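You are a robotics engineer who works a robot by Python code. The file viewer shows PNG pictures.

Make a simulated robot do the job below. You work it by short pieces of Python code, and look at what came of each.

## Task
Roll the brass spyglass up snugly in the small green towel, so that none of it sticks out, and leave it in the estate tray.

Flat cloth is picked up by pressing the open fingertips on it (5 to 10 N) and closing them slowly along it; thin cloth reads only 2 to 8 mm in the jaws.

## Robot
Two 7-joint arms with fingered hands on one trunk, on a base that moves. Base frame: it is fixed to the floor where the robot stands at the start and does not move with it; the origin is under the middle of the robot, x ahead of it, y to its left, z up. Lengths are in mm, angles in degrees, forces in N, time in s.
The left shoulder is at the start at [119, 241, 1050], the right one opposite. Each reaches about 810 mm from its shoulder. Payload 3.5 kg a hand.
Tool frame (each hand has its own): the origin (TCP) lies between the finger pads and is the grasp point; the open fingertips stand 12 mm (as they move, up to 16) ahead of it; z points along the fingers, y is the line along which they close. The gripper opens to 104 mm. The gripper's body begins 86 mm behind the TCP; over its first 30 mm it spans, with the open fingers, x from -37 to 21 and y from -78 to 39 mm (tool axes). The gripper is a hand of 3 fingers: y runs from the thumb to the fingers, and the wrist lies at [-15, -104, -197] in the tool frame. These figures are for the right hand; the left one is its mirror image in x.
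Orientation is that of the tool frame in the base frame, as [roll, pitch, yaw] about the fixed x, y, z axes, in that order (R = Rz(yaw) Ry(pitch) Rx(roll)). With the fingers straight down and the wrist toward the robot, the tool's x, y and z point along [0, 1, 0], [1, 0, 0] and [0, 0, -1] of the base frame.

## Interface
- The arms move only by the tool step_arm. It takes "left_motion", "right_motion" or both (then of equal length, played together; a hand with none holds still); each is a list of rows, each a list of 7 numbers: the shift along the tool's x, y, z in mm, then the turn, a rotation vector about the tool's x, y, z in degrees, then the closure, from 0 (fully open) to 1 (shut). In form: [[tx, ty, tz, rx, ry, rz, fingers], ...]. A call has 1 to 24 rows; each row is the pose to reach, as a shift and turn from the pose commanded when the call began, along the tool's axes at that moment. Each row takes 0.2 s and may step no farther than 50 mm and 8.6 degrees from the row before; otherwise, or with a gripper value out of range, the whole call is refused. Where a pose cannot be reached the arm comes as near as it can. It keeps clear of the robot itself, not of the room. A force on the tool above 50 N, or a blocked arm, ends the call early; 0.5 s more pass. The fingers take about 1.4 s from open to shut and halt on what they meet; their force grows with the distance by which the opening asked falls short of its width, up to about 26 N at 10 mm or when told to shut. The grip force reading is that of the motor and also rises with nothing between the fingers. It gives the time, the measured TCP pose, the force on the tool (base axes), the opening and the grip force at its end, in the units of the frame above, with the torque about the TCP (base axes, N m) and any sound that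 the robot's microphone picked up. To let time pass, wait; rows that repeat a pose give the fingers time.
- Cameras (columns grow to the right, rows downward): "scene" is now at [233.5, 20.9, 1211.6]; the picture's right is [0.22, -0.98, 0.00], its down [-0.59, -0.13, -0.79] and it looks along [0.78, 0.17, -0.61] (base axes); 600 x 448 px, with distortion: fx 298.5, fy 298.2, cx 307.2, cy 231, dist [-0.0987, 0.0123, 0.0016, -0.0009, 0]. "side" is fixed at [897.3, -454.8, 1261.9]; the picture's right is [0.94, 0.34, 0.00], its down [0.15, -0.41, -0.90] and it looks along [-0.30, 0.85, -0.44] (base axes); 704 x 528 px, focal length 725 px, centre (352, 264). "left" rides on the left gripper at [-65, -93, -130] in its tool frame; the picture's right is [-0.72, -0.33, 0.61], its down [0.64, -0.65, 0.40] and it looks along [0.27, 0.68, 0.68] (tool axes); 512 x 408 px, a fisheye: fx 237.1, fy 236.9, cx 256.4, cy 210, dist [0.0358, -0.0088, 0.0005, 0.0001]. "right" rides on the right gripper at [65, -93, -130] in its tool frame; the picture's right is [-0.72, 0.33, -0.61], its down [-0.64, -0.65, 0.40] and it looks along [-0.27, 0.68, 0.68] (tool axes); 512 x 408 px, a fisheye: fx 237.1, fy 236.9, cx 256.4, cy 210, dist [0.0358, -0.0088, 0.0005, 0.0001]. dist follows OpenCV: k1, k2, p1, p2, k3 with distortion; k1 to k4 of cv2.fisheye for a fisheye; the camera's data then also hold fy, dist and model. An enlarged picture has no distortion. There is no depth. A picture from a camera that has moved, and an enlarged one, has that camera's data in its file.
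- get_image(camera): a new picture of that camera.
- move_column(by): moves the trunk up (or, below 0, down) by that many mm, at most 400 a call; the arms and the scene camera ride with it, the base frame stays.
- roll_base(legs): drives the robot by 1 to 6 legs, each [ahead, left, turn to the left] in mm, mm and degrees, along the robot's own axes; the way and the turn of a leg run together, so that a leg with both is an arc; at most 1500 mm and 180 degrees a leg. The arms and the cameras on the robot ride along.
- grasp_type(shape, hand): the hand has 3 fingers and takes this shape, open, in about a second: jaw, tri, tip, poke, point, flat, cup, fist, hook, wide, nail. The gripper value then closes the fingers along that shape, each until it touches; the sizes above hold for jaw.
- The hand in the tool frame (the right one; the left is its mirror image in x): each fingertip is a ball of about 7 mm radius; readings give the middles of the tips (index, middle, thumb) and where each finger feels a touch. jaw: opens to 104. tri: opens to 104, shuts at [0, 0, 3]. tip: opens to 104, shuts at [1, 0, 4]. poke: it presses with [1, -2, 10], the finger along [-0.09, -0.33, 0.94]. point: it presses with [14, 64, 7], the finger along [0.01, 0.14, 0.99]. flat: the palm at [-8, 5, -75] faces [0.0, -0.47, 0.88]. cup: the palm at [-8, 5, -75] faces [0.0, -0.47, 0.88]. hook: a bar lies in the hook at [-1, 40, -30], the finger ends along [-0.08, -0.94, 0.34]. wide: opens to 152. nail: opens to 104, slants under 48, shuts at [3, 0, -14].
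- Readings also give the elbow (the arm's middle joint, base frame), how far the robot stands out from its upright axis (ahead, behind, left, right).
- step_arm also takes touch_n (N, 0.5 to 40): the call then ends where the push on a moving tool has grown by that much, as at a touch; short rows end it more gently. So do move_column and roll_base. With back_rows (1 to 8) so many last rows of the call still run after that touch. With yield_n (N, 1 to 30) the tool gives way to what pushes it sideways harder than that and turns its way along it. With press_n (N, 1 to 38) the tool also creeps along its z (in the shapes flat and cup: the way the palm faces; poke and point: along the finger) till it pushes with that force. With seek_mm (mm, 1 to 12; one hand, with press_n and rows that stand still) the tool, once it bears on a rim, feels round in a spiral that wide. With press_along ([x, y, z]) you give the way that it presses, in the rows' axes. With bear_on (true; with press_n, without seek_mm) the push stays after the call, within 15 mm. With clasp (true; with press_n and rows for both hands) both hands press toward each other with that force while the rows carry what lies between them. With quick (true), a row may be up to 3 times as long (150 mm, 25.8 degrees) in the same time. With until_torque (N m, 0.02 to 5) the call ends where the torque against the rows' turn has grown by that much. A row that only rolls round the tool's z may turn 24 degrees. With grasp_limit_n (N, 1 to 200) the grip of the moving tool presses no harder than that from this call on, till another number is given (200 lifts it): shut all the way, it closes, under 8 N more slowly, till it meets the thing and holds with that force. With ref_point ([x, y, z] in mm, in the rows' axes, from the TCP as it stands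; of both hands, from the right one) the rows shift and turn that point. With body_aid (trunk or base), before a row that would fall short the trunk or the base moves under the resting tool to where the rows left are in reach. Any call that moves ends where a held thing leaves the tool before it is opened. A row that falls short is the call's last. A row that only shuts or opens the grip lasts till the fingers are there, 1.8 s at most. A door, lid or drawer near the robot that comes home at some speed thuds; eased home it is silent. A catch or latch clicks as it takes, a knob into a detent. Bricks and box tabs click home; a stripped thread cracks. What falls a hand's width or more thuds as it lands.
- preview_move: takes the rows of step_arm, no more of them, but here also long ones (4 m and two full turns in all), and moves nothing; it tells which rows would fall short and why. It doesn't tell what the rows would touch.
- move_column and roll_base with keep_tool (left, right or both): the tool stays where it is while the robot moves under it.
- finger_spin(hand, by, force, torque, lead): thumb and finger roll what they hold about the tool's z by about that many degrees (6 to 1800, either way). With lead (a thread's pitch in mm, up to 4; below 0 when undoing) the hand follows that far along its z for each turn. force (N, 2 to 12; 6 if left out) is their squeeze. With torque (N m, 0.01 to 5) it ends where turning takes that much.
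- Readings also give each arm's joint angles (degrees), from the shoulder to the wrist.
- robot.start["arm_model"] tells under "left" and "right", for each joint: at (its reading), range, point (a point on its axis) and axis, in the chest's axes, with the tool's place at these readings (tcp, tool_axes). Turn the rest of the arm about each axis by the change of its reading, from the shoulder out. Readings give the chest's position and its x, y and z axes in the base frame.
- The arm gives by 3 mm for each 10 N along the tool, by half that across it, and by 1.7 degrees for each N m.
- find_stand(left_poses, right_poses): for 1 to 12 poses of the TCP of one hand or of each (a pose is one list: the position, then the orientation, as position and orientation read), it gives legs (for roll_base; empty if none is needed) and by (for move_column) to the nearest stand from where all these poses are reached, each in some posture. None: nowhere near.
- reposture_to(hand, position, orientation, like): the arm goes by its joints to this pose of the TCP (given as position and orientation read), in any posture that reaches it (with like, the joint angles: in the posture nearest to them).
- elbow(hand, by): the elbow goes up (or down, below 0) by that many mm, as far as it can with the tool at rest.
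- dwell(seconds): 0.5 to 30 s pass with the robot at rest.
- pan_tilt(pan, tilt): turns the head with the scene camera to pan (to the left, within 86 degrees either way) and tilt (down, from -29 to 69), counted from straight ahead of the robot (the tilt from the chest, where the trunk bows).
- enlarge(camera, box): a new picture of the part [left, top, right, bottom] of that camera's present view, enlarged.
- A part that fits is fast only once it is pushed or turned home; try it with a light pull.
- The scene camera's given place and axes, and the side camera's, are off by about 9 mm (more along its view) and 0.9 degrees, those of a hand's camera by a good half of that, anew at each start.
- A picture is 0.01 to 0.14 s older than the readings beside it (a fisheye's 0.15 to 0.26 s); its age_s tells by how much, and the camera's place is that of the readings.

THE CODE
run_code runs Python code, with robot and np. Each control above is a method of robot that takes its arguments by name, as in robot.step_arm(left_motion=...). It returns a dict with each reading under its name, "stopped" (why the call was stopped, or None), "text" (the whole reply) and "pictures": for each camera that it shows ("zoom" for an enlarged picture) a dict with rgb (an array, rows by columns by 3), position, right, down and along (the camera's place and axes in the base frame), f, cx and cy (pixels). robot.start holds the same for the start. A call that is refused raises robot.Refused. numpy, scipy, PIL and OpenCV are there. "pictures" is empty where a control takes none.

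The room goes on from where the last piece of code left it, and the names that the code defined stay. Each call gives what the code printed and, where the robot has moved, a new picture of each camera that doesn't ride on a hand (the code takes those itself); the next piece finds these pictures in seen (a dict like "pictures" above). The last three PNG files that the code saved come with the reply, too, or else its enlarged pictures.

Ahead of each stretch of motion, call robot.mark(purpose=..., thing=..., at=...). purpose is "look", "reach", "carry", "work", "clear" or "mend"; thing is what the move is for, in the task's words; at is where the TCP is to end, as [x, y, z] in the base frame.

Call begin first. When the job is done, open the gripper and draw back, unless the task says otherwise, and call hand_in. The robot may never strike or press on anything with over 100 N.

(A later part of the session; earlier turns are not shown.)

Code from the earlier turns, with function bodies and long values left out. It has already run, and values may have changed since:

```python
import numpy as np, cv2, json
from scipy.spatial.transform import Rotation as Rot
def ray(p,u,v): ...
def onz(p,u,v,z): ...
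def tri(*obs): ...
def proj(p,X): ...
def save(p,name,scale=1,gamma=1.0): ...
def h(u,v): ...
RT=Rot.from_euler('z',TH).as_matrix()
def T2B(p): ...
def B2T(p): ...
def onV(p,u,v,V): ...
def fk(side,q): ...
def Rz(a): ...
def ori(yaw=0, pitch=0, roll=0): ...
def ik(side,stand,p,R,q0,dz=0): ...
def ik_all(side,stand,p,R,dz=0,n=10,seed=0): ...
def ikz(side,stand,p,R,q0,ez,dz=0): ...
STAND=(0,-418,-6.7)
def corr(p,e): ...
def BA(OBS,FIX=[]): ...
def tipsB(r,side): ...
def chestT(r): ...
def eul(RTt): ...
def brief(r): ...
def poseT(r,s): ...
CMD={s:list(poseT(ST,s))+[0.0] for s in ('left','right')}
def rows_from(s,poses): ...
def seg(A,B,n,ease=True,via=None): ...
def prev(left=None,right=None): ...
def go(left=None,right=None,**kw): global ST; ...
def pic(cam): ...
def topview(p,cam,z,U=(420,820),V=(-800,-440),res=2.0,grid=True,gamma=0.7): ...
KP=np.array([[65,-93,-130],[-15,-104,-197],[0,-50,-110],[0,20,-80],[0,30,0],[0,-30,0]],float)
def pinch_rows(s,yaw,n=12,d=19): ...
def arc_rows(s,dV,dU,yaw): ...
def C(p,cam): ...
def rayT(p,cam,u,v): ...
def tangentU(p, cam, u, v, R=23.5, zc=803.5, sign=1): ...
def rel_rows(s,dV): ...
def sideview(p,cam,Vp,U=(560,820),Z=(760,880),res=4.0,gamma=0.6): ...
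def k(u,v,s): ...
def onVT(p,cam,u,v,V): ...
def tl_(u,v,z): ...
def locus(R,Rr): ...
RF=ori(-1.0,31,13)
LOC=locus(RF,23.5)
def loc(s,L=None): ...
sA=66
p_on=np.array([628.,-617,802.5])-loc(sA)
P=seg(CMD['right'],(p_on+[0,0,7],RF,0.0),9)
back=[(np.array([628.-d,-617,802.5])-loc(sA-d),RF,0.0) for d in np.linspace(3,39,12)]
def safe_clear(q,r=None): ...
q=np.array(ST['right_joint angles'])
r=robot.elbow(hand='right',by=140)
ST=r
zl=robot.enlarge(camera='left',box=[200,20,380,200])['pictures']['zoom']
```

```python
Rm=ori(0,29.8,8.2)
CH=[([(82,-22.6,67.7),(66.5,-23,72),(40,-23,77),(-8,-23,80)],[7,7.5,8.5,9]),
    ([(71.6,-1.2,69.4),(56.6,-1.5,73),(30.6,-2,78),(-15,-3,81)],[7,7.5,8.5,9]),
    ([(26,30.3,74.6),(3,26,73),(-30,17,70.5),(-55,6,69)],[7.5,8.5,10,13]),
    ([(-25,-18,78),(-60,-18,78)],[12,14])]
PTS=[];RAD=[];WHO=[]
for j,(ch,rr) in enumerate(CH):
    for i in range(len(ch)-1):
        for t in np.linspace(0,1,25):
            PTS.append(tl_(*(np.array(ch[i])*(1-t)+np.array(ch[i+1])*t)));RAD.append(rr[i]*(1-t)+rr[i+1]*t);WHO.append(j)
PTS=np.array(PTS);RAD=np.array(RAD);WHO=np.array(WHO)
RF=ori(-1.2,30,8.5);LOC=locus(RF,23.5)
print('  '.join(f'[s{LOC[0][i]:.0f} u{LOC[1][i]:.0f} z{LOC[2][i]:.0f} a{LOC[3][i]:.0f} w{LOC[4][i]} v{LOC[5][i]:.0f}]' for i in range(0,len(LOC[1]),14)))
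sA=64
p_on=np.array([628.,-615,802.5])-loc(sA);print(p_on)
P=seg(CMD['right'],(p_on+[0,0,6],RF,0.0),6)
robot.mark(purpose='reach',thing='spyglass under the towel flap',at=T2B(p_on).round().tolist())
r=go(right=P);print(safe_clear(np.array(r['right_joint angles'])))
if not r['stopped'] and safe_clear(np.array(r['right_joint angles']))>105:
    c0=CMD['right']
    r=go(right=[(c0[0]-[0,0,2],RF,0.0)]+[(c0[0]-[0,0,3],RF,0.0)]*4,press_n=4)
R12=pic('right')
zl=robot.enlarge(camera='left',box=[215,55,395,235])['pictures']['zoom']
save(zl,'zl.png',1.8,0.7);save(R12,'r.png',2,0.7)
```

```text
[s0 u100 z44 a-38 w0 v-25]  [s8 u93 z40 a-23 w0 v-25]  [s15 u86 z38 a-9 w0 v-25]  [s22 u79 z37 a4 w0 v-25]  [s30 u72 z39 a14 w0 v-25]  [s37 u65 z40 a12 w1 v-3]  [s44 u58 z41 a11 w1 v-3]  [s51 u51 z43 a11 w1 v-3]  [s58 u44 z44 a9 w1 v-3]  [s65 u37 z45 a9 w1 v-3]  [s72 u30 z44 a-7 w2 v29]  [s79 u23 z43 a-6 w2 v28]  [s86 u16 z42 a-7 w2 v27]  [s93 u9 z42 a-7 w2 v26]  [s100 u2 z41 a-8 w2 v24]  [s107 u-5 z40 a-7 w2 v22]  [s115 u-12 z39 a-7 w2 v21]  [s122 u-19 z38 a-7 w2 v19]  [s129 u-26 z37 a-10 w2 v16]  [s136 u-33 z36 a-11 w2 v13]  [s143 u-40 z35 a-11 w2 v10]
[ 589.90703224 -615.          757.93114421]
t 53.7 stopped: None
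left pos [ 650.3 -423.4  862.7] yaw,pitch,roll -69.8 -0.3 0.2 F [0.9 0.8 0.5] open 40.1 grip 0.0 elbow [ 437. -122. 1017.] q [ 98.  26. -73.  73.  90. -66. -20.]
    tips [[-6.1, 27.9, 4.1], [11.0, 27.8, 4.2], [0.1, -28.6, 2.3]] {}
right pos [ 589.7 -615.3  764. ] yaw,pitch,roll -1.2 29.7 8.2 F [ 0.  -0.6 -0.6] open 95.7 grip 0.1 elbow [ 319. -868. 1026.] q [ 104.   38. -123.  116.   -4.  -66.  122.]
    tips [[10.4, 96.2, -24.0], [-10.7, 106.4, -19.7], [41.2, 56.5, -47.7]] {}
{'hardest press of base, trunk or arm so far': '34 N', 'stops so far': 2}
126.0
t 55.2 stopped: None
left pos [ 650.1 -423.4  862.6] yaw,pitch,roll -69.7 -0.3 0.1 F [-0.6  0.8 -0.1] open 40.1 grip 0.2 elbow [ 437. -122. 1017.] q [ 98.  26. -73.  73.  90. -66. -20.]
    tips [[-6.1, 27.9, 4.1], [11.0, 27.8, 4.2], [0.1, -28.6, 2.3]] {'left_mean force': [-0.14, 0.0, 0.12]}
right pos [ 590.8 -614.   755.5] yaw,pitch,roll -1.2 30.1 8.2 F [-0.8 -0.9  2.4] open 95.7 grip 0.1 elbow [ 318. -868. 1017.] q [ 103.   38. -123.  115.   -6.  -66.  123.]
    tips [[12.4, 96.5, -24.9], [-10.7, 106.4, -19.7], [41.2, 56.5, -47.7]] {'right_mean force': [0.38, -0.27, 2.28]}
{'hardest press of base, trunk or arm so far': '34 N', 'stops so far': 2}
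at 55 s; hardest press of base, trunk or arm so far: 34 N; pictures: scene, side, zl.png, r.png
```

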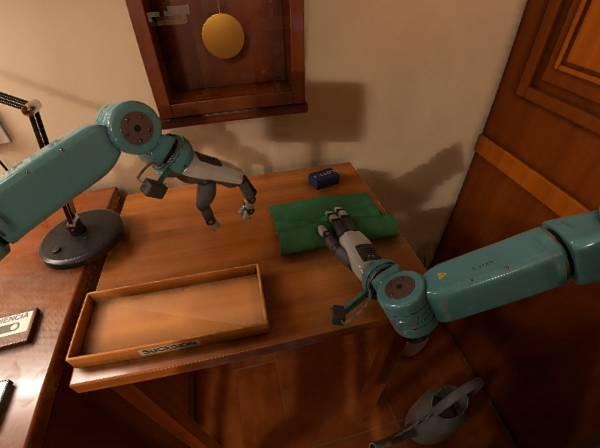

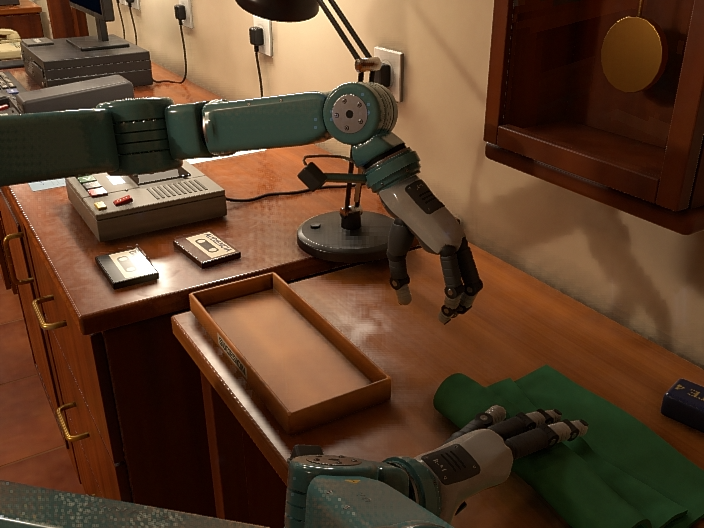

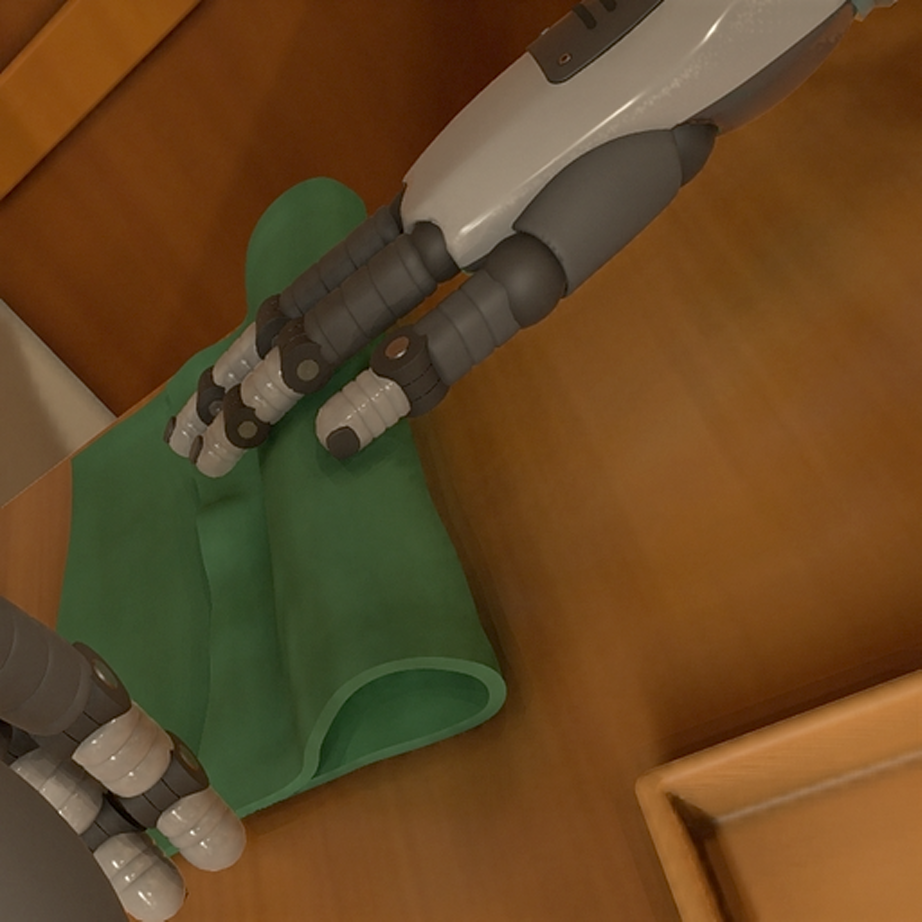

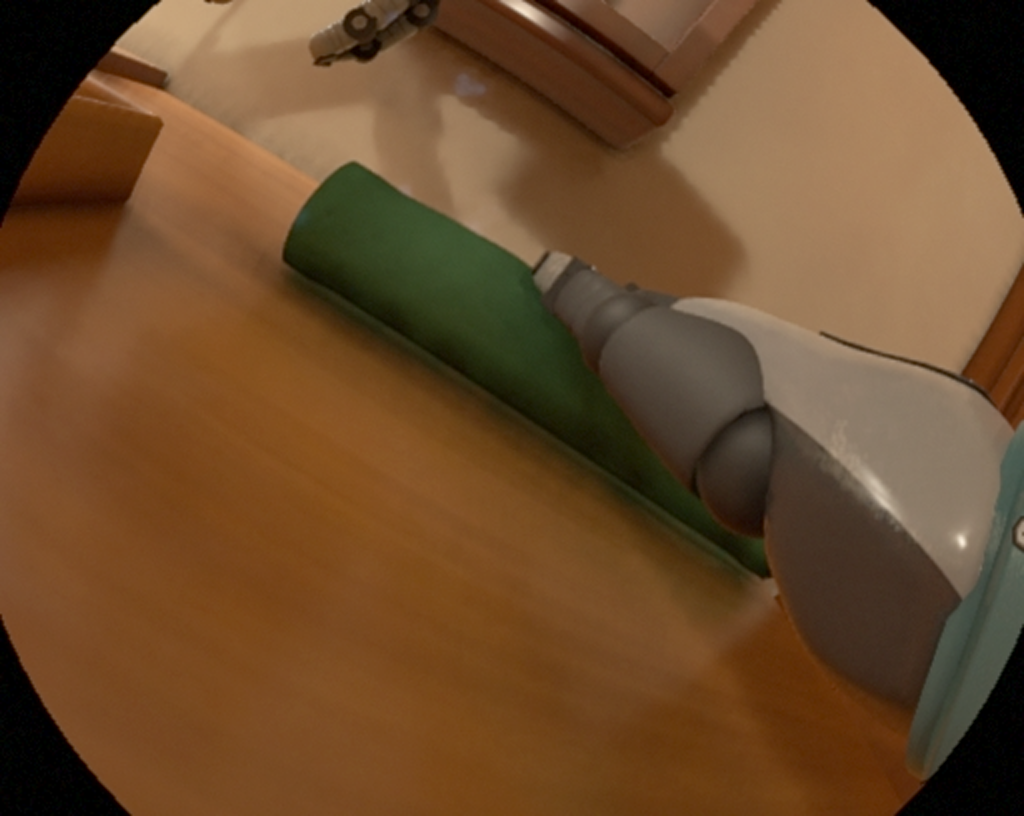

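```python
def stroke(s0,ds,n,dV=0.0,dz=0.0):
    p,R,g=CMD['right'];out=[]
    for i in range(1,n+1):
        t=i/n;d=ds*t
        out.append((p+np.array([d,dV*t,dz*t])-(loc(s0+d)-loc(s0)),R,g))
    return out
P=stroke(64,-38,14)
robot.mark(purpose='work',thing='draw the towel flap snug against the spyglass',at=T2B(P[-1][0]).round().tolist())
r=go(right=P,press_n=4);print(safe_clear(np.array(r['right_joint angles'])))
def look():
    global zl,Lx,Rx,Sx
    Rx=pic('right');Lx=pic('left');Sx=pic('scene')
    zl=robot.enlarge(camera='left',box=[215,55,395,235])['pictures']['zoom']
    save(zl,'zl.png',1.8,0.7)
    save(sideview(zl,'left',-503,U=(540,800),Z=(765,865)),'side.png')
    save(np.hstack([topview(zl,'left',786,U=(540,820),V=(-780,-480),res=2.2),topview(Sx,'scene',786,U=(540,820),V=(-780,-480),res=2.2)]),'top.png')
look()
```

```text
t 58.5 stopped: None
left pos [ 650.1 -423.2  862.9] yaw,pitch,roll -69.7 -0.2 0.1 F [ 0.4 -0.2  0.3] open 40.1 grip 0.0 elbow [ 437. -122. 1017.] q [ 98.  26. -73.  73.  90. -66. -20.]
    tips [[-6.1, 27.9, 4.1], [11.0, 27.8, 4.2], [0.1, -28.6, 2.3]] {}
right pos [ 514.8 -612.2  760.5] yaw,pitch,roll -0.7 30.7 8.2 F [0.2 0.9 4.2] open 95.7 grip 0.1 elbow [ 297. -890. 1000.] q [  99.   44. -124.  130.  -13.  -78.  121.]
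    tips [[11.9, 97.4, -28.1], [-11.2, 106.9, -22.0], [41.2, 56.5, -47.7]] {}
{'hardest press of base, trunk or arm so far': '34 N', 'stops so far': 2}
113.0
at 59 s; hardest press of base, trunk or arm so far: 34 N; pictures: scene, side, zl.png, side.png, top.png
```

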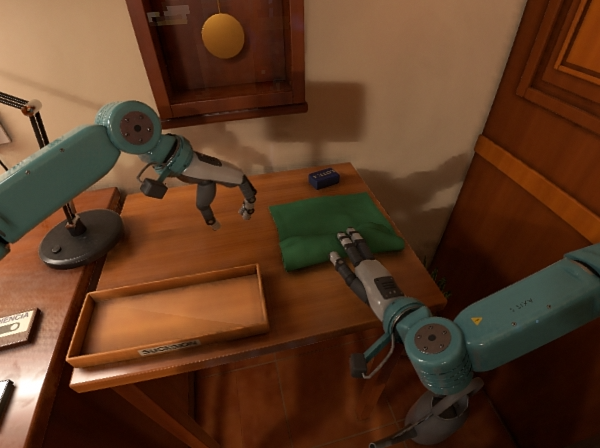

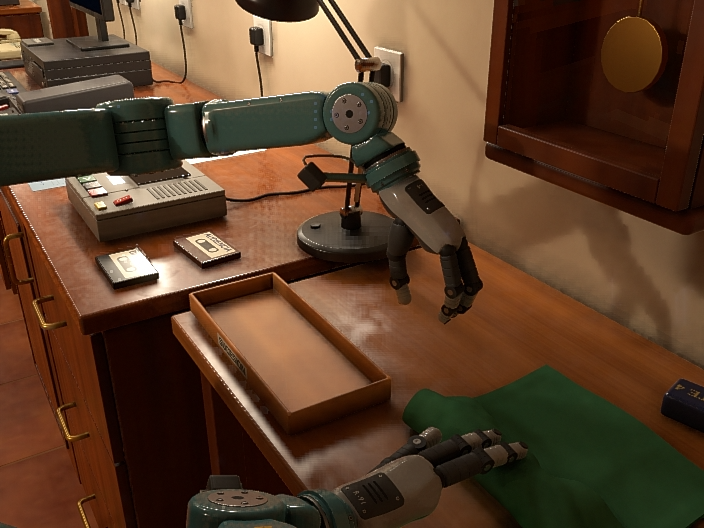

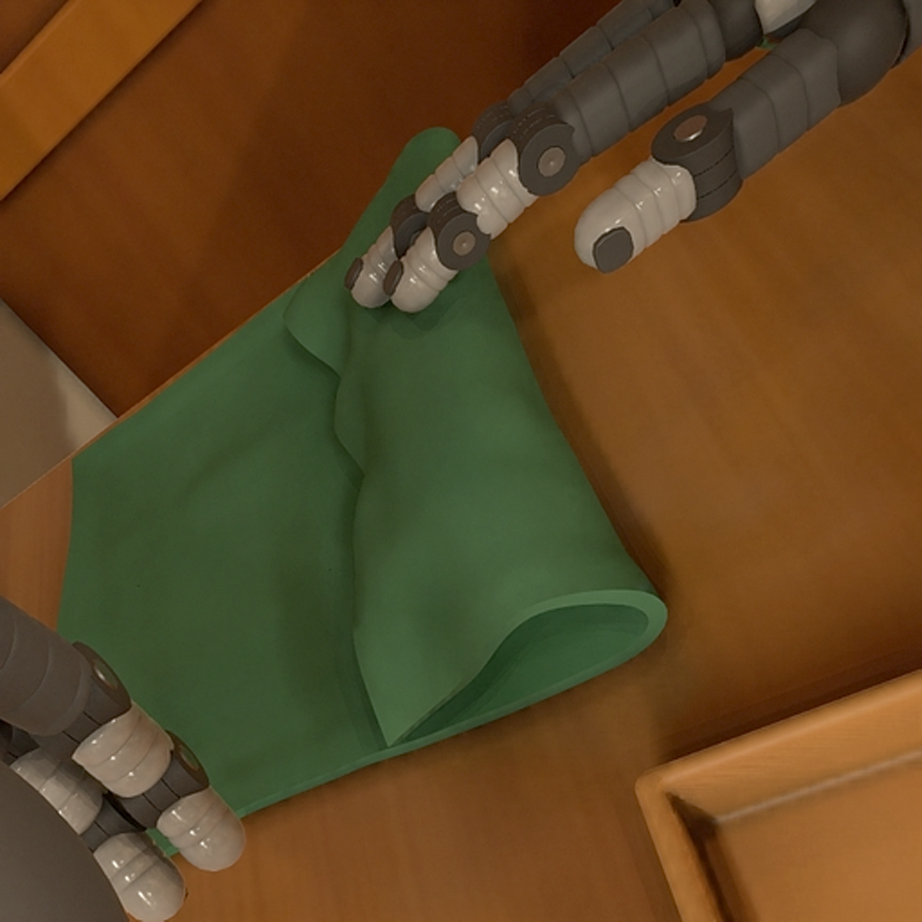

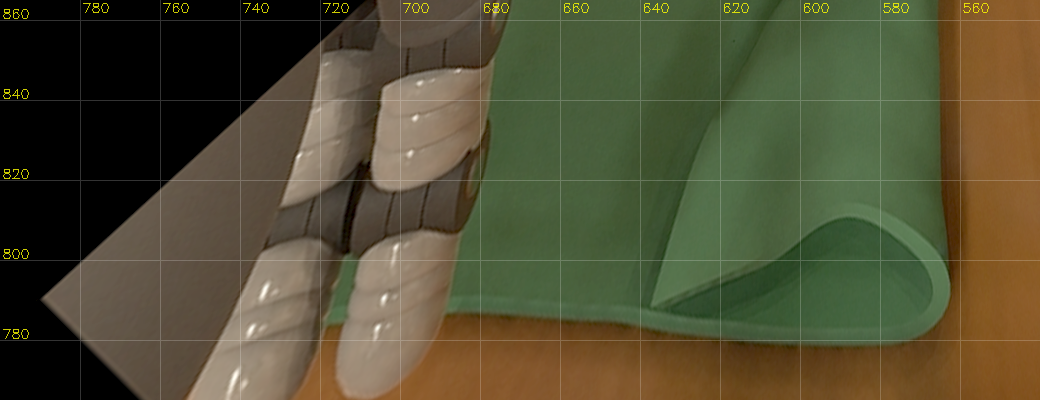

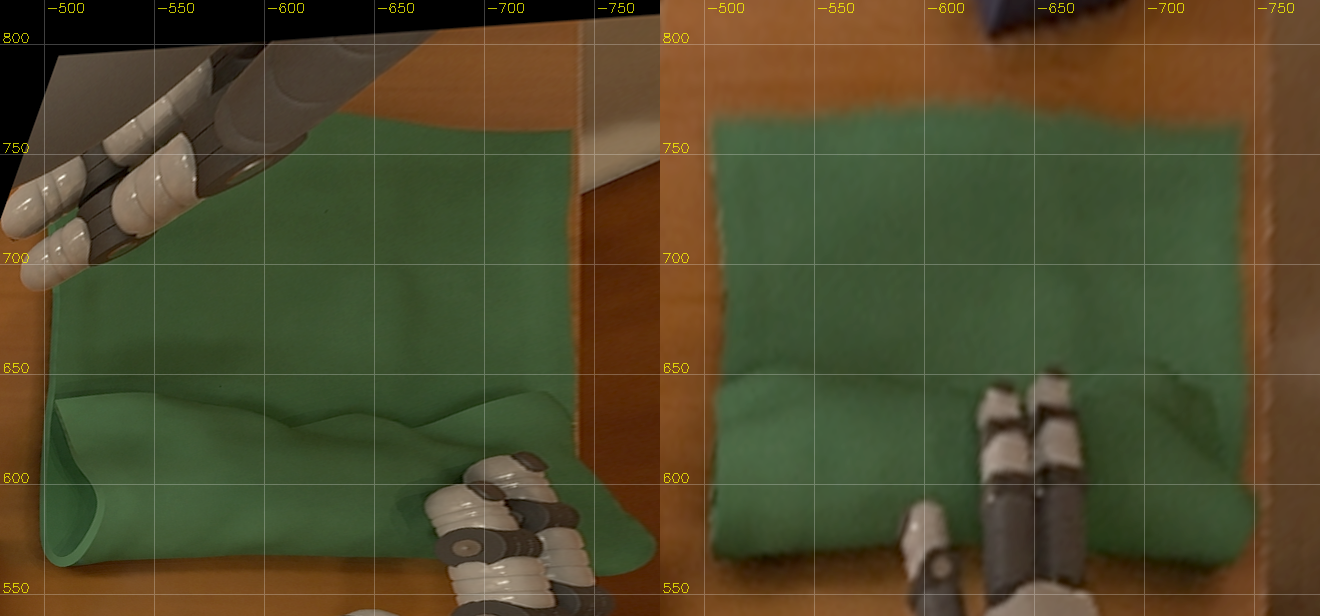

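```python
def oriR(yaw,pitch,roll):
    # pitch about the roll's own axis (table V), applied last
    return Rot.from_euler('y',-pitch,degrees=True).as_matrix()@ori(yaw,0,roll)
def tuck_pose(s,Uc,zc,pitch,g):
    sg=1 if s=='right' else -1
    R=oriR(10*sg,pitch,12*sg)
    c=np.array([Uc,-672 if s=='right' else -563,zc])
    return (c-3*R[:,2],R,g)
for pit,Uc,zc in [(10,594,803),(-15,602,818),(-40,610,815)]:
    A_=tuck_pose('left',Uc,zc,pit,1);B_=tuck_pose('right',Uc,zc,pit,1)
    a_=A_[0]+(KP*[-1,1,1])@A_[1].T;b_=B_[0]+KP@B_[1].T
    print(pit,'cam gap',np.linalg.norm(a_[0]-b_[0]).round(),'wrists',a_[1].round(),b_[1].round())
    qq,e,el=ikz('left',STAND,A_[0],A_[1],np.array([98,0,-87,70,50,-76,73.]),1020);print('  L',qq.round(),round(e,1),el.round())
    qq,e,el=ikz('right',STAND,B_[0],B_[1],np.array([98,45,-87,100,60,-60,40.]),1030);print('  R',qq.round(),round(e,1),el.round(),safe_clear(qq))
c0=CMD['right']
up=(np.array([575.,-672,862]),oriR(10,12,12),0.0)
P=seg(c0,up,9,via=(512,-615,830))
if prev(right=P):
    robot.mark(purpose='reach',thing='towel flap on the spyglass',at=T2B((594,-672,806)).round().tolist())
    r=go(right=P);print(safe_clear(np.array(r['right_joint angles'])))
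    r=robot.grasp_type(shape='jaw',hand='right');ST=r;brief(r)
    look();save(Rx,'r.png',2,0.7)
```

```text
10 cam gap 71.0 wrists [ 469. -490.  976.] [ 469. -745.  976.]
  L [101.   8. -98.  92.  37. -70.  96.] 0.0 [ 446. -214. 1020.]
  R [101.  55. -98. 106.  54. -38.  55.] 0.0 [ 257. -921. 1030.] 123.0
-15 cam gap 71.0 wrists [ 562. -490. 1028.] [ 562. -745. 1028.]
  L [100.   4. -84.  68.  68. -71.  69.] 0.0 [ 444. -236. 1020.]
  R [101.  41. -86.  81.  88. -64.  29.] 0.0 [ 313. -873. 1030.] 126.0
-40 cam gap 71.0 wrists [ 663. -490. 1022.] [ 663. -745. 1022.]
  L [102. -18. -74.  11.  87. -81.  35.] 9.7 [ 408. -342. 1036.]
  R [101.  13. -80.  25.  95. -92.   5.] 0.0 [ 383. -742. 1030.] 136.0
every row is in reach
right fingertips at the last pose, as now bent (base frame): [[924.0, 105.0, 903.0], [948.0, 106.0, 897.0], [881.0, 77.0, 922.0]]
t 61.8 stopped: None
left pos [ 650.4 -422.6  862.4] yaw,pitch,roll -69.7 -0.3 0.1 F [-0.5  0.5 -0.4] open 40.1 grip 0.0 elbow [ 435. -125. 1016.] q [ 97.  26. -73.  73.  90. -65. -20.]
    tips [[-6.1, 27.9, 4.1], [11.0, 27.8, 4.2], [0.1, -28.6, 2.3]] {}
right pos [ 576.7 -675.1  857.9] yaw,pitch,roll 11.9 11.4 10.2 F [ 0.3 -0.2  0.7] open 95.7 grip 0.0 elbow [ 247. -919. 1115.] q [ 129.   54. -125.  113.   56.  -31.   68.]
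    tips [[12.0, 96.2, -25.2], [-11.3, 105.6, -18.4], [41.2, 56.5, -47.7]] {}
{'hardest press of base, trunk or arm so far': '34 N', 'stops so far': 2}
153.0
t 62.7 stopped: None
left pos [ 650.6 -423.7  862.5] yaw,pitch,roll -69.7 -0.3 0.1 F [-0.4  0.5  0. ] open 40.1 grip 0.0 elbow [ 437. -125. 1018.] q [ 97.  26. -73.  73.  90. -65. -20.]
    tips [[-6.1, 27.9, 4.1], [11.0, 27.8, 4.2], [0.1, -28.6, 2.3]] {}
right pos [ 576.8 -675.2  858.1] yaw,pitch,roll 11.8 11.6 10.1 F [-0.5  0.4  0.2] open 100.1 grip 0.1 elbow [ 247. -919. 1115.] q [ 129.   54. -125.  113.   56.  -31.   68.]
    tips [[6.2, 60.2, 2.4], [-11.8, 60.3, 3.2], [8.8, -52.2, 4.2]] {}
{'hardest press of base, trunk or arm so far': '34 N', 'stops so far': 2}
at 63 s; hardest press of base, trunk or arm so far: 34 N; pictures: scene, side, side.png, top.png, r.png
```

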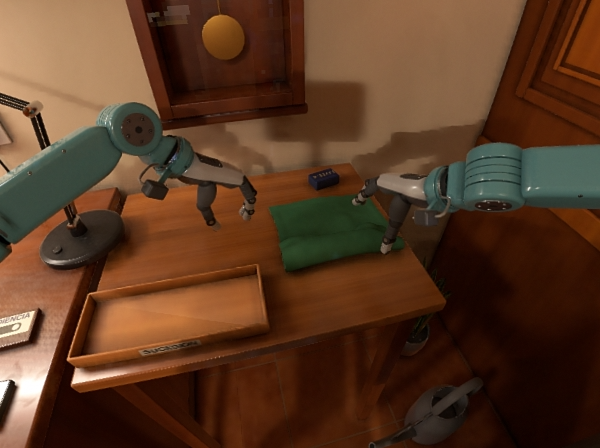

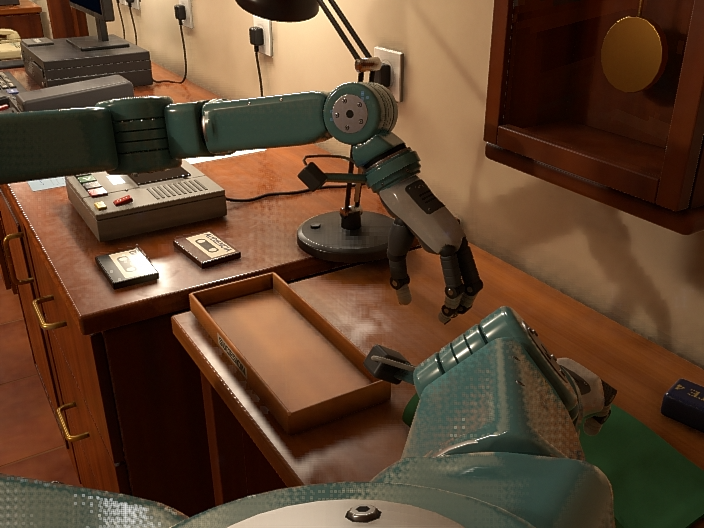

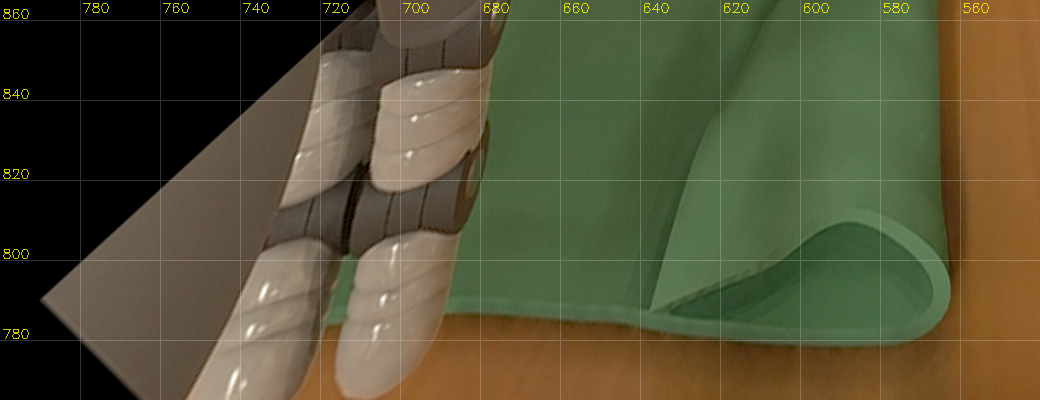

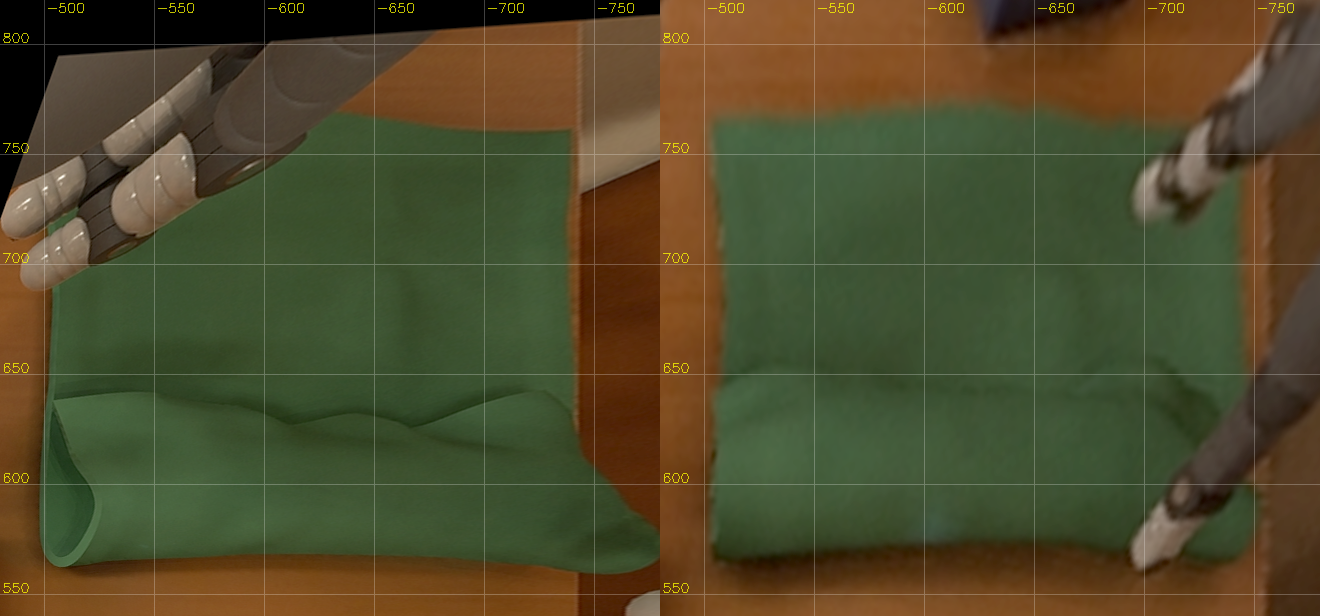

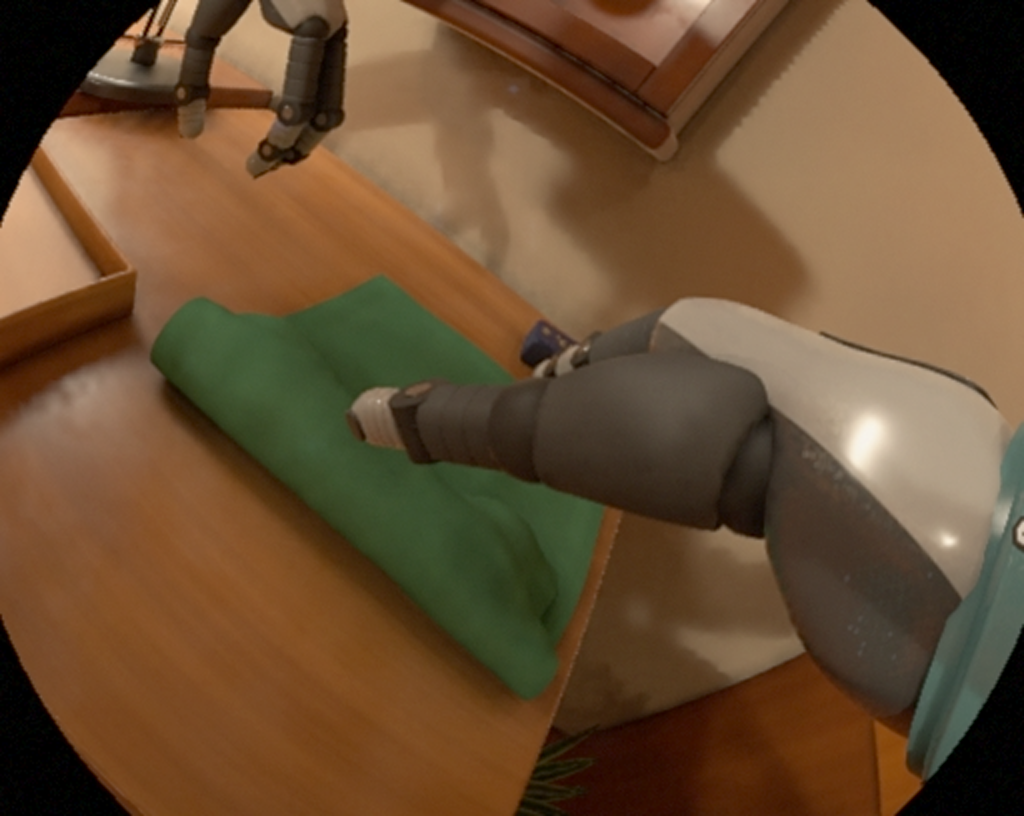

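```python
for q in [(200,412),(290,490),(380,567),(460,642)]: print('R',tangentU(Rx,'right',*h(*q)))
UC=592.0
GL=tuck_pose('left',UC+1,803,10,0.18);GR=tuck_pose('right',UC-1,803,10,0.18)
PL=seg(CMD['left'],GL,14,via=[(625,-500,905),(590,-560,885)])
PR=seg(CMD['right'],GR,14,via=[(580,-675,862),(588,-673,850)])
for (p,R,g),(p2,R2_,g2) in list(zip(PL,PR)):
    a_=p+(KP*[-1,1,1])@R.T;b_=p2+KP@R2_.T
    print(p.round(),p2.round(),np.linalg.norm(a_[:,None]-b_[None],axis=2).min().round())
def turn_rows(s,U0):
    out=[]
    for du,z,pit in [(0,806,10),(0,810,8),(0,813,3),(0,815,-3),(0,816,-10),(0,817,-17),(0,817,-24),(0,817,-30),(1,816,-35),(3,814,-36),(6,811,-36),(8,809,-35)]:
        out.append(tuck_pose(s,U0+du,z,pit,1.0))
    return out
prev(left=PL,right=PR)
prev(left=PL[::2]+[GL]+turn_rows('left',UC+1),right=PR[::2]+[GR]+turn_rows('right',UC-1))
```

```text
R (np.float64(584.4), np.float64(-547.8))
R (np.float64(589.1), np.float64(-603.5))
R (np.float64(590.2), np.float64(-654.5))
R (np.float64(585.4), np.float64(-700.8))
[ 647. -434.  870.] [ 576. -672.  862.] 212.0
[ 643. -446.  875.] [ 577. -673.  862.] 201.0
[ 637. -460.  880.] [ 578. -673.  861.] 188.0
[ 631. -475.  883.] [ 579. -673.  860.] 174.0
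[ 624. -491.  885.] [ 580. -674.  858.] 159.0
[ 618. -507.  884.] [ 582. -674.  855.] 146.0
[ 611. -521.  880.] [ 584. -674.  850.] 133.0
[ 605. -534.  873.] [ 585. -673.  845.] 121.0
[ 600. -544.  864.] [ 587. -673.  839.] 113.0
[ 596. -552.  852.] [ 588. -673.  832.] 106.0
[ 594. -557.  840.] [ 589. -673.  825.] 93.0
[ 593. -560.  827.] [ 590. -673.  818.] 82.0
[ 592. -562.  816.] [ 590. -673.  811.] 75.0
[ 593. -562.  806.] [ 591. -673.  806.] 71.0
every row is in reach
left fingertips at the last pose, as now bent (base frame): [[835.0, 122.0, 805.0], [824.0, 135.0, 802.0], [789.0, 91.0, 795.0]]
right fingertips at the last pose, as now bent (base frame): [[920.0, 90.0, 811.0], [934.0, 82.0, 806.0], [863.0, -5.0, 792.0]]
every row is in reach
left fingertips at the last pose, as now bent (base frame): [[837.0, 125.0, 791.0], [824.0, 136.0, 787.0], [797.0, 100.0, 822.0]]
right fingertips at the last pose, as now bent (base frame): [[919.0, 89.0, 773.0], [931.0, 79.0, 767.0], [875.0, 9.0, 837.0]]
at 63 s; hardest press of base, trunk or arm so far: 34 N; pictures: scene, side
```

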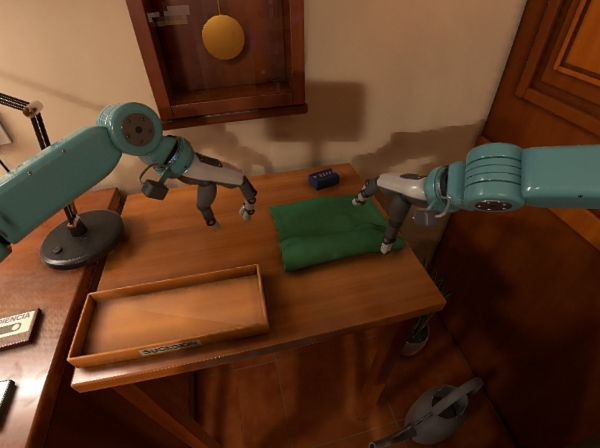

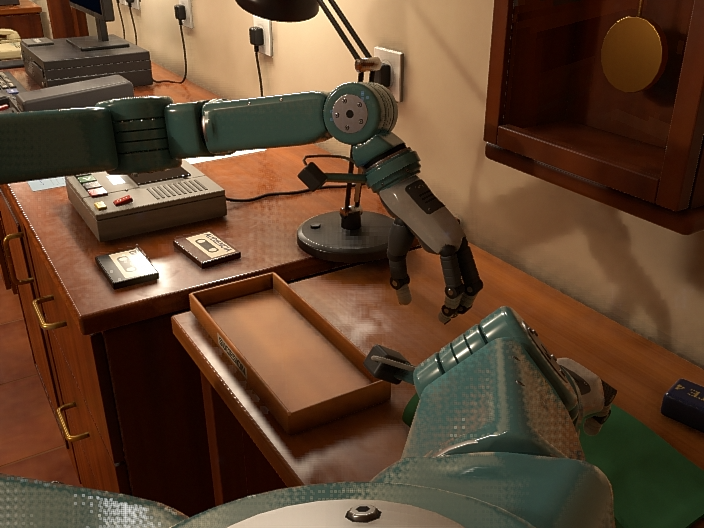

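```python
def sync(*sides):
    for s in sides or ('left','right'): CMD[s]=list(poseT(ST,s))+[CMD[s][2]]
sync()
UC=591.0
GL=tuck_pose('left',UC+1,803,10,0.18);GR=tuck_pose('right',UC-0.5,803,10,0.18)
PL=seg(CMD['left'],GL,14,via=[(625,-500,905),(590,-560,885)])
PR=seg(CMD['right'],GR,14,via=[(580,-675,858),(588,-673,848)])
robot.mark(purpose='reach',thing='towel flap on the spyglass',at=T2B(GL[0]).round().tolist())
r=go(left=PL,right=PR);print(safe_clear(np.array(r['right_joint angles'])))
if not r['stopped']:
    gs=[0.26,0.34,0.42,0.5,0.58,0.66,0.76,0.88,1.0]
    robot.mark(purpose='work',thing='tuck the towel flap under the spyglass',at=T2B(GL[0]).round().tolist())
    r=go(left=[(GL[0],GL[1],g) for g in gs],right=[(GR[0],GR[1],g) for g in gs],grasp_limit_n=12)
Rx=pic('right');Lx=pic('left')
zs=robot.enlarge(camera='scene',box=[260,170,420,290])['pictures']['zoom']
save(Rx,'r.png',2,0.7);save(Lx,'l.png',2,0.7);save(zs,'zs.png',1.5,0.7)
```

```text
t 66.0 stopped: None
left pos [ 592.9 -561.3  806. ] yaw,pitch,roll -12.1 9.9 -10.4 F [ 0.4 -0.6  0. ] open 86.3 grip 0.1 elbow [ 436. -209.  968.] q [ 90.   9. -84.  93.  30. -76.  86.]
    tips [[-5.7, 48.9, 3.9], [12.1, 50.1, 3.9], [-0.3, -50.5, 2.8]] {}
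right pos [ 589.8 -671.1  806.4] yaw,pitch,roll 12.0 9.5 10.0 F [ 0.9  0.7 -0.7] open 86.3 grip 0.1 elbow [ 270. -913. 1086.] q [ 120.   50. -122.  107.   52.  -29.   69.]
    tips [[6.4, 49.1, 3.7], [-11.0, 50.1, 4.1], [-0.3, -50.3, 3.6]] {}
{'hardest press of base, trunk or arm so far': '34 N', 'stops so far': 2}
145.0
t 70.2 stopped: None
left pos [ 592.9 -561.2  806.2] yaw,pitch,roll -12.0 9.9 -10.4 F [0.  0.9 0.4] open 37.8 grip 11.7 elbow [ 436. -209.  968.] q [ 90.   9. -84.  93.  30. -76.  86.]
    tips [[-6.4, 27.4, 3.9], [11.4, 25.2, 2.8], [-0.1, -26.1, 2.7]] {'left_mean force': [0.13, -0.03, 0.11]}
right pos [ 589.6 -671.4  806.8] yaw,pitch,roll 11.9 9.5 10.0 F [-0.4 -1.6  1.2] open 33.1 grip 11.9 elbow [ 268. -912. 1086.] q [ 120.   50. -122.  107.   52.  -29.   69.]
    tips [[5.7, 27.0, 5.1], [-10.8, 21.5, 2.3], [-0.5, -28.7, 4.8]] {'right_mean force': [0.2, -0.25, 0.14]}
{'hardest press of base, trunk or arm so far': '34 N', 'stops so far': 2}
at 70 s; hardest press of base, trunk or arm so far: 34 N; pictures: scene, side, r.png, l.png, zs.png
```

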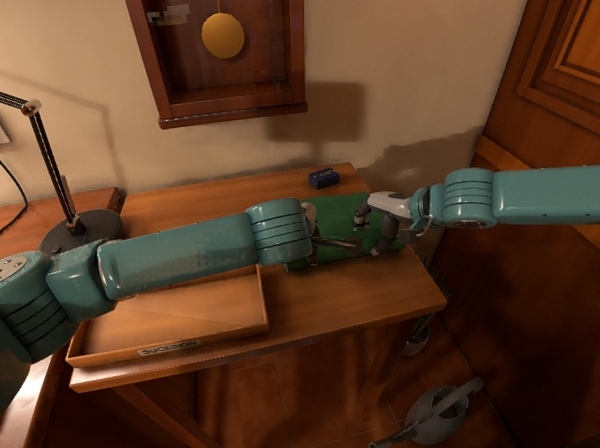

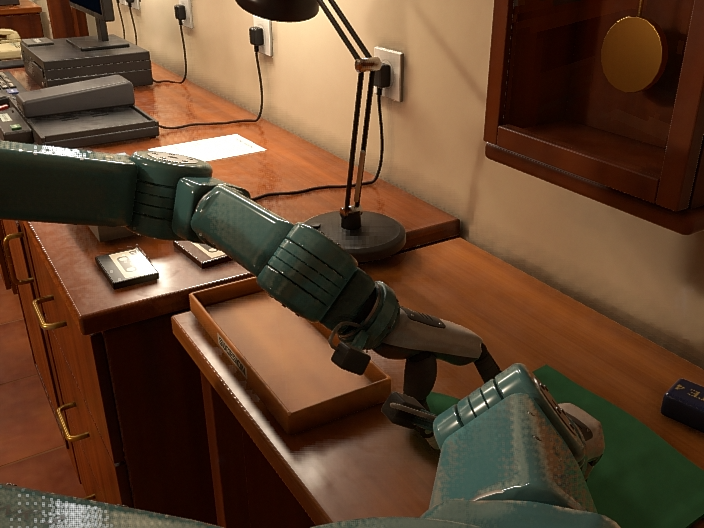

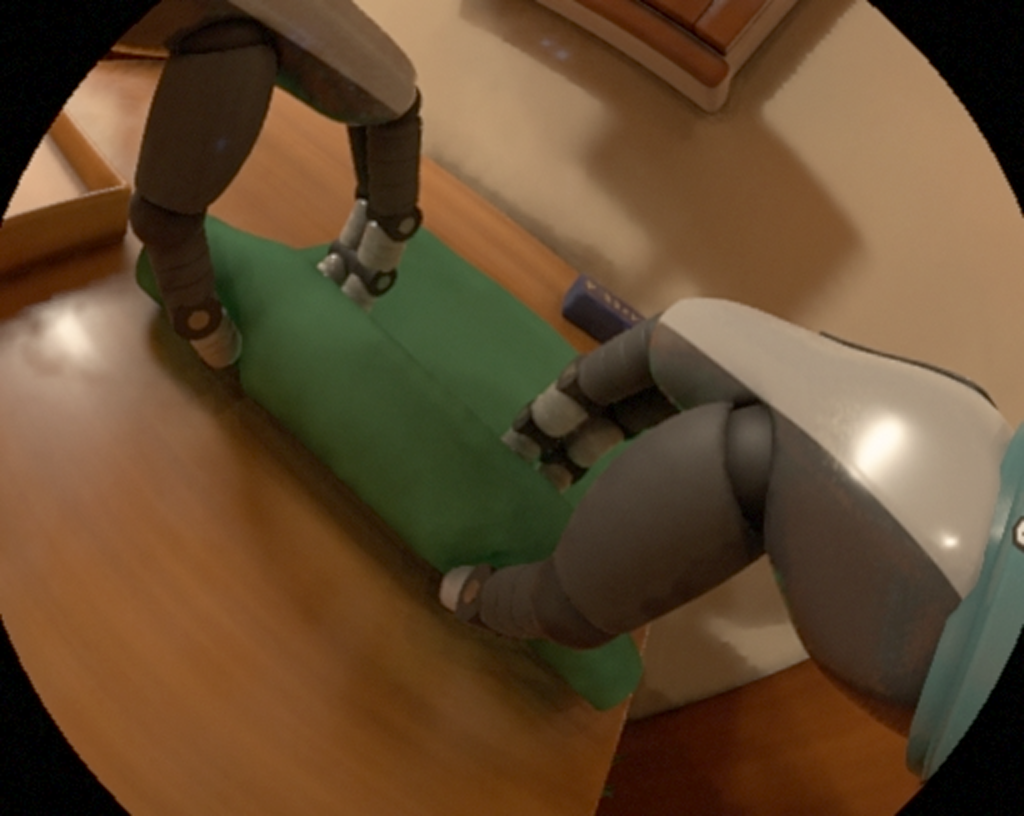

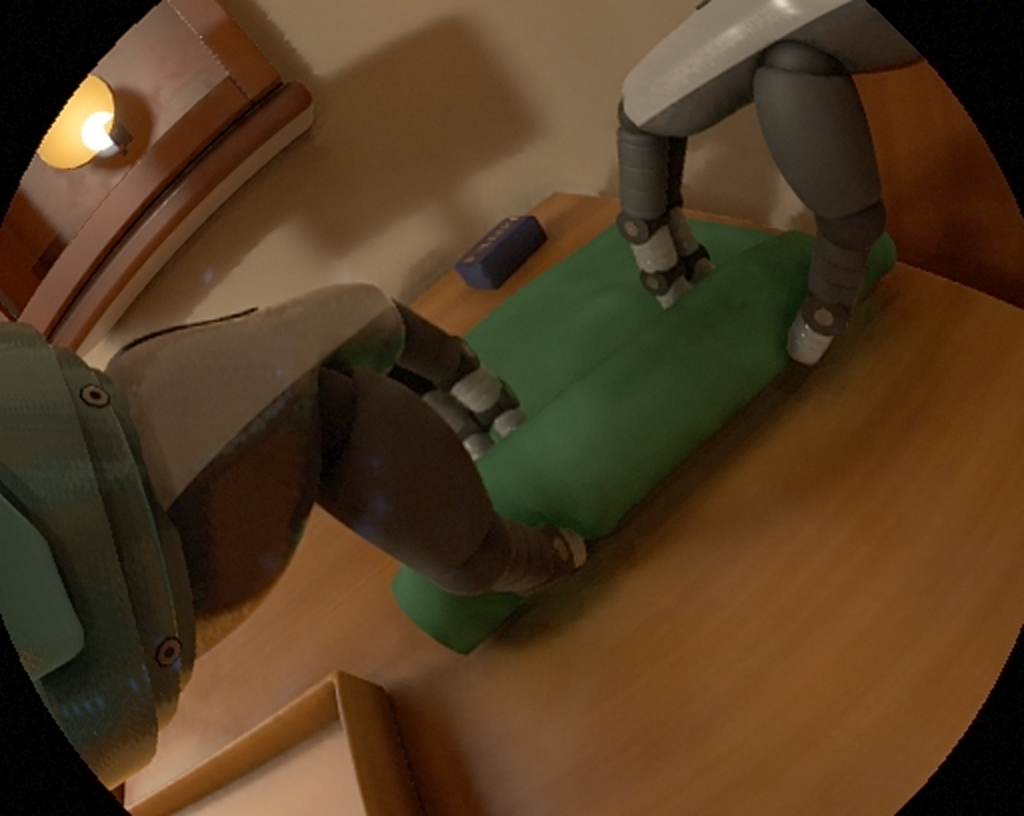

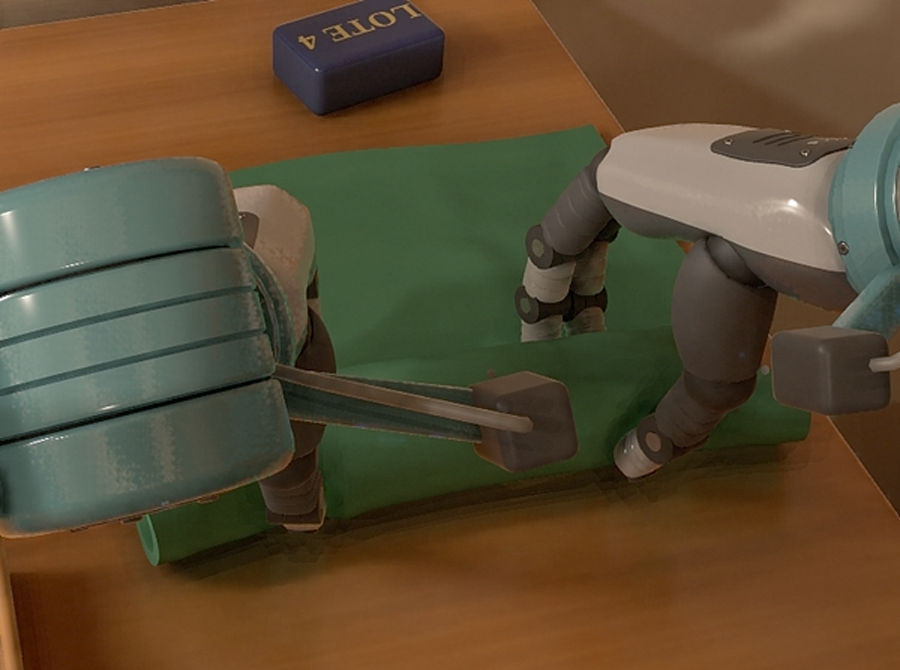

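```python
TL=turn_rows('left',UC+1);TR=turn_rows('right',UC-0.5)
r=go(left=TL[:9],right=TR[:9]);print(safe_clear(np.array(r['right_joint angles'])))
Rx=pic('right');Lx=pic('left')
zs=robot.enlarge(camera='scene',box=[260,170,420,290])['pictures']['zoom']
save(Rx,'r.png',2,0.7);save(Lx,'l.png',2,0.7);save(zs,'zs.png',1.5,0.7)
for s_ in ('left','right'): print(s_,(tipsB(r,s_)@RT).round(1))
```

```text
t 72.7 stopped: None
left pos [ 594.2 -560.9  818.6] yaw,pitch,roll -1.3 -35.8 -15.7 F [-1.2  1.  -0.6] open 37.4 grip 11.6 elbow [ 429. -288. 1011.] q [ 98.  -6. -72.  40.  79. -82.  49.]
    tips [[-6.2, 28.6, 4.3], [11.4, 25.2, 2.8], [-0.1, -26.1, 2.7]] {}
right pos [ 591.7 -673.   819.6] yaw,pitch,roll 1.4 -36.4 15.5 F [ 1.1 -1.  -0.2] open 32.9 grip 12.1 elbow [ 359. -806. 1074.] q [ 113.   25. -112.   53.  122.  -74.   14.]
    tips [[6.2, 27.5, 5.1], [-10.8, 21.5, 2.3], [0.5, -26.5, 2.6]] {}
{'hardest press of base, trunk or arm so far': '34 N', 'stops so far': 2}
147.0
left [[ 614.6 -572.8  800.8]
 [ 613.1 -554.9  799.1]
 [ 571.5 -556.9  831.2]]
right [[ 610.5 -661.1  801.6]
 [ 607.8 -679.1  802.6]
 [ 568.9 -676.7  832.9]]
at 73 s; hardest press of base, trunk or arm so far: 34 N; pictures: scene, side, r.png, l.png, zs.png
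```

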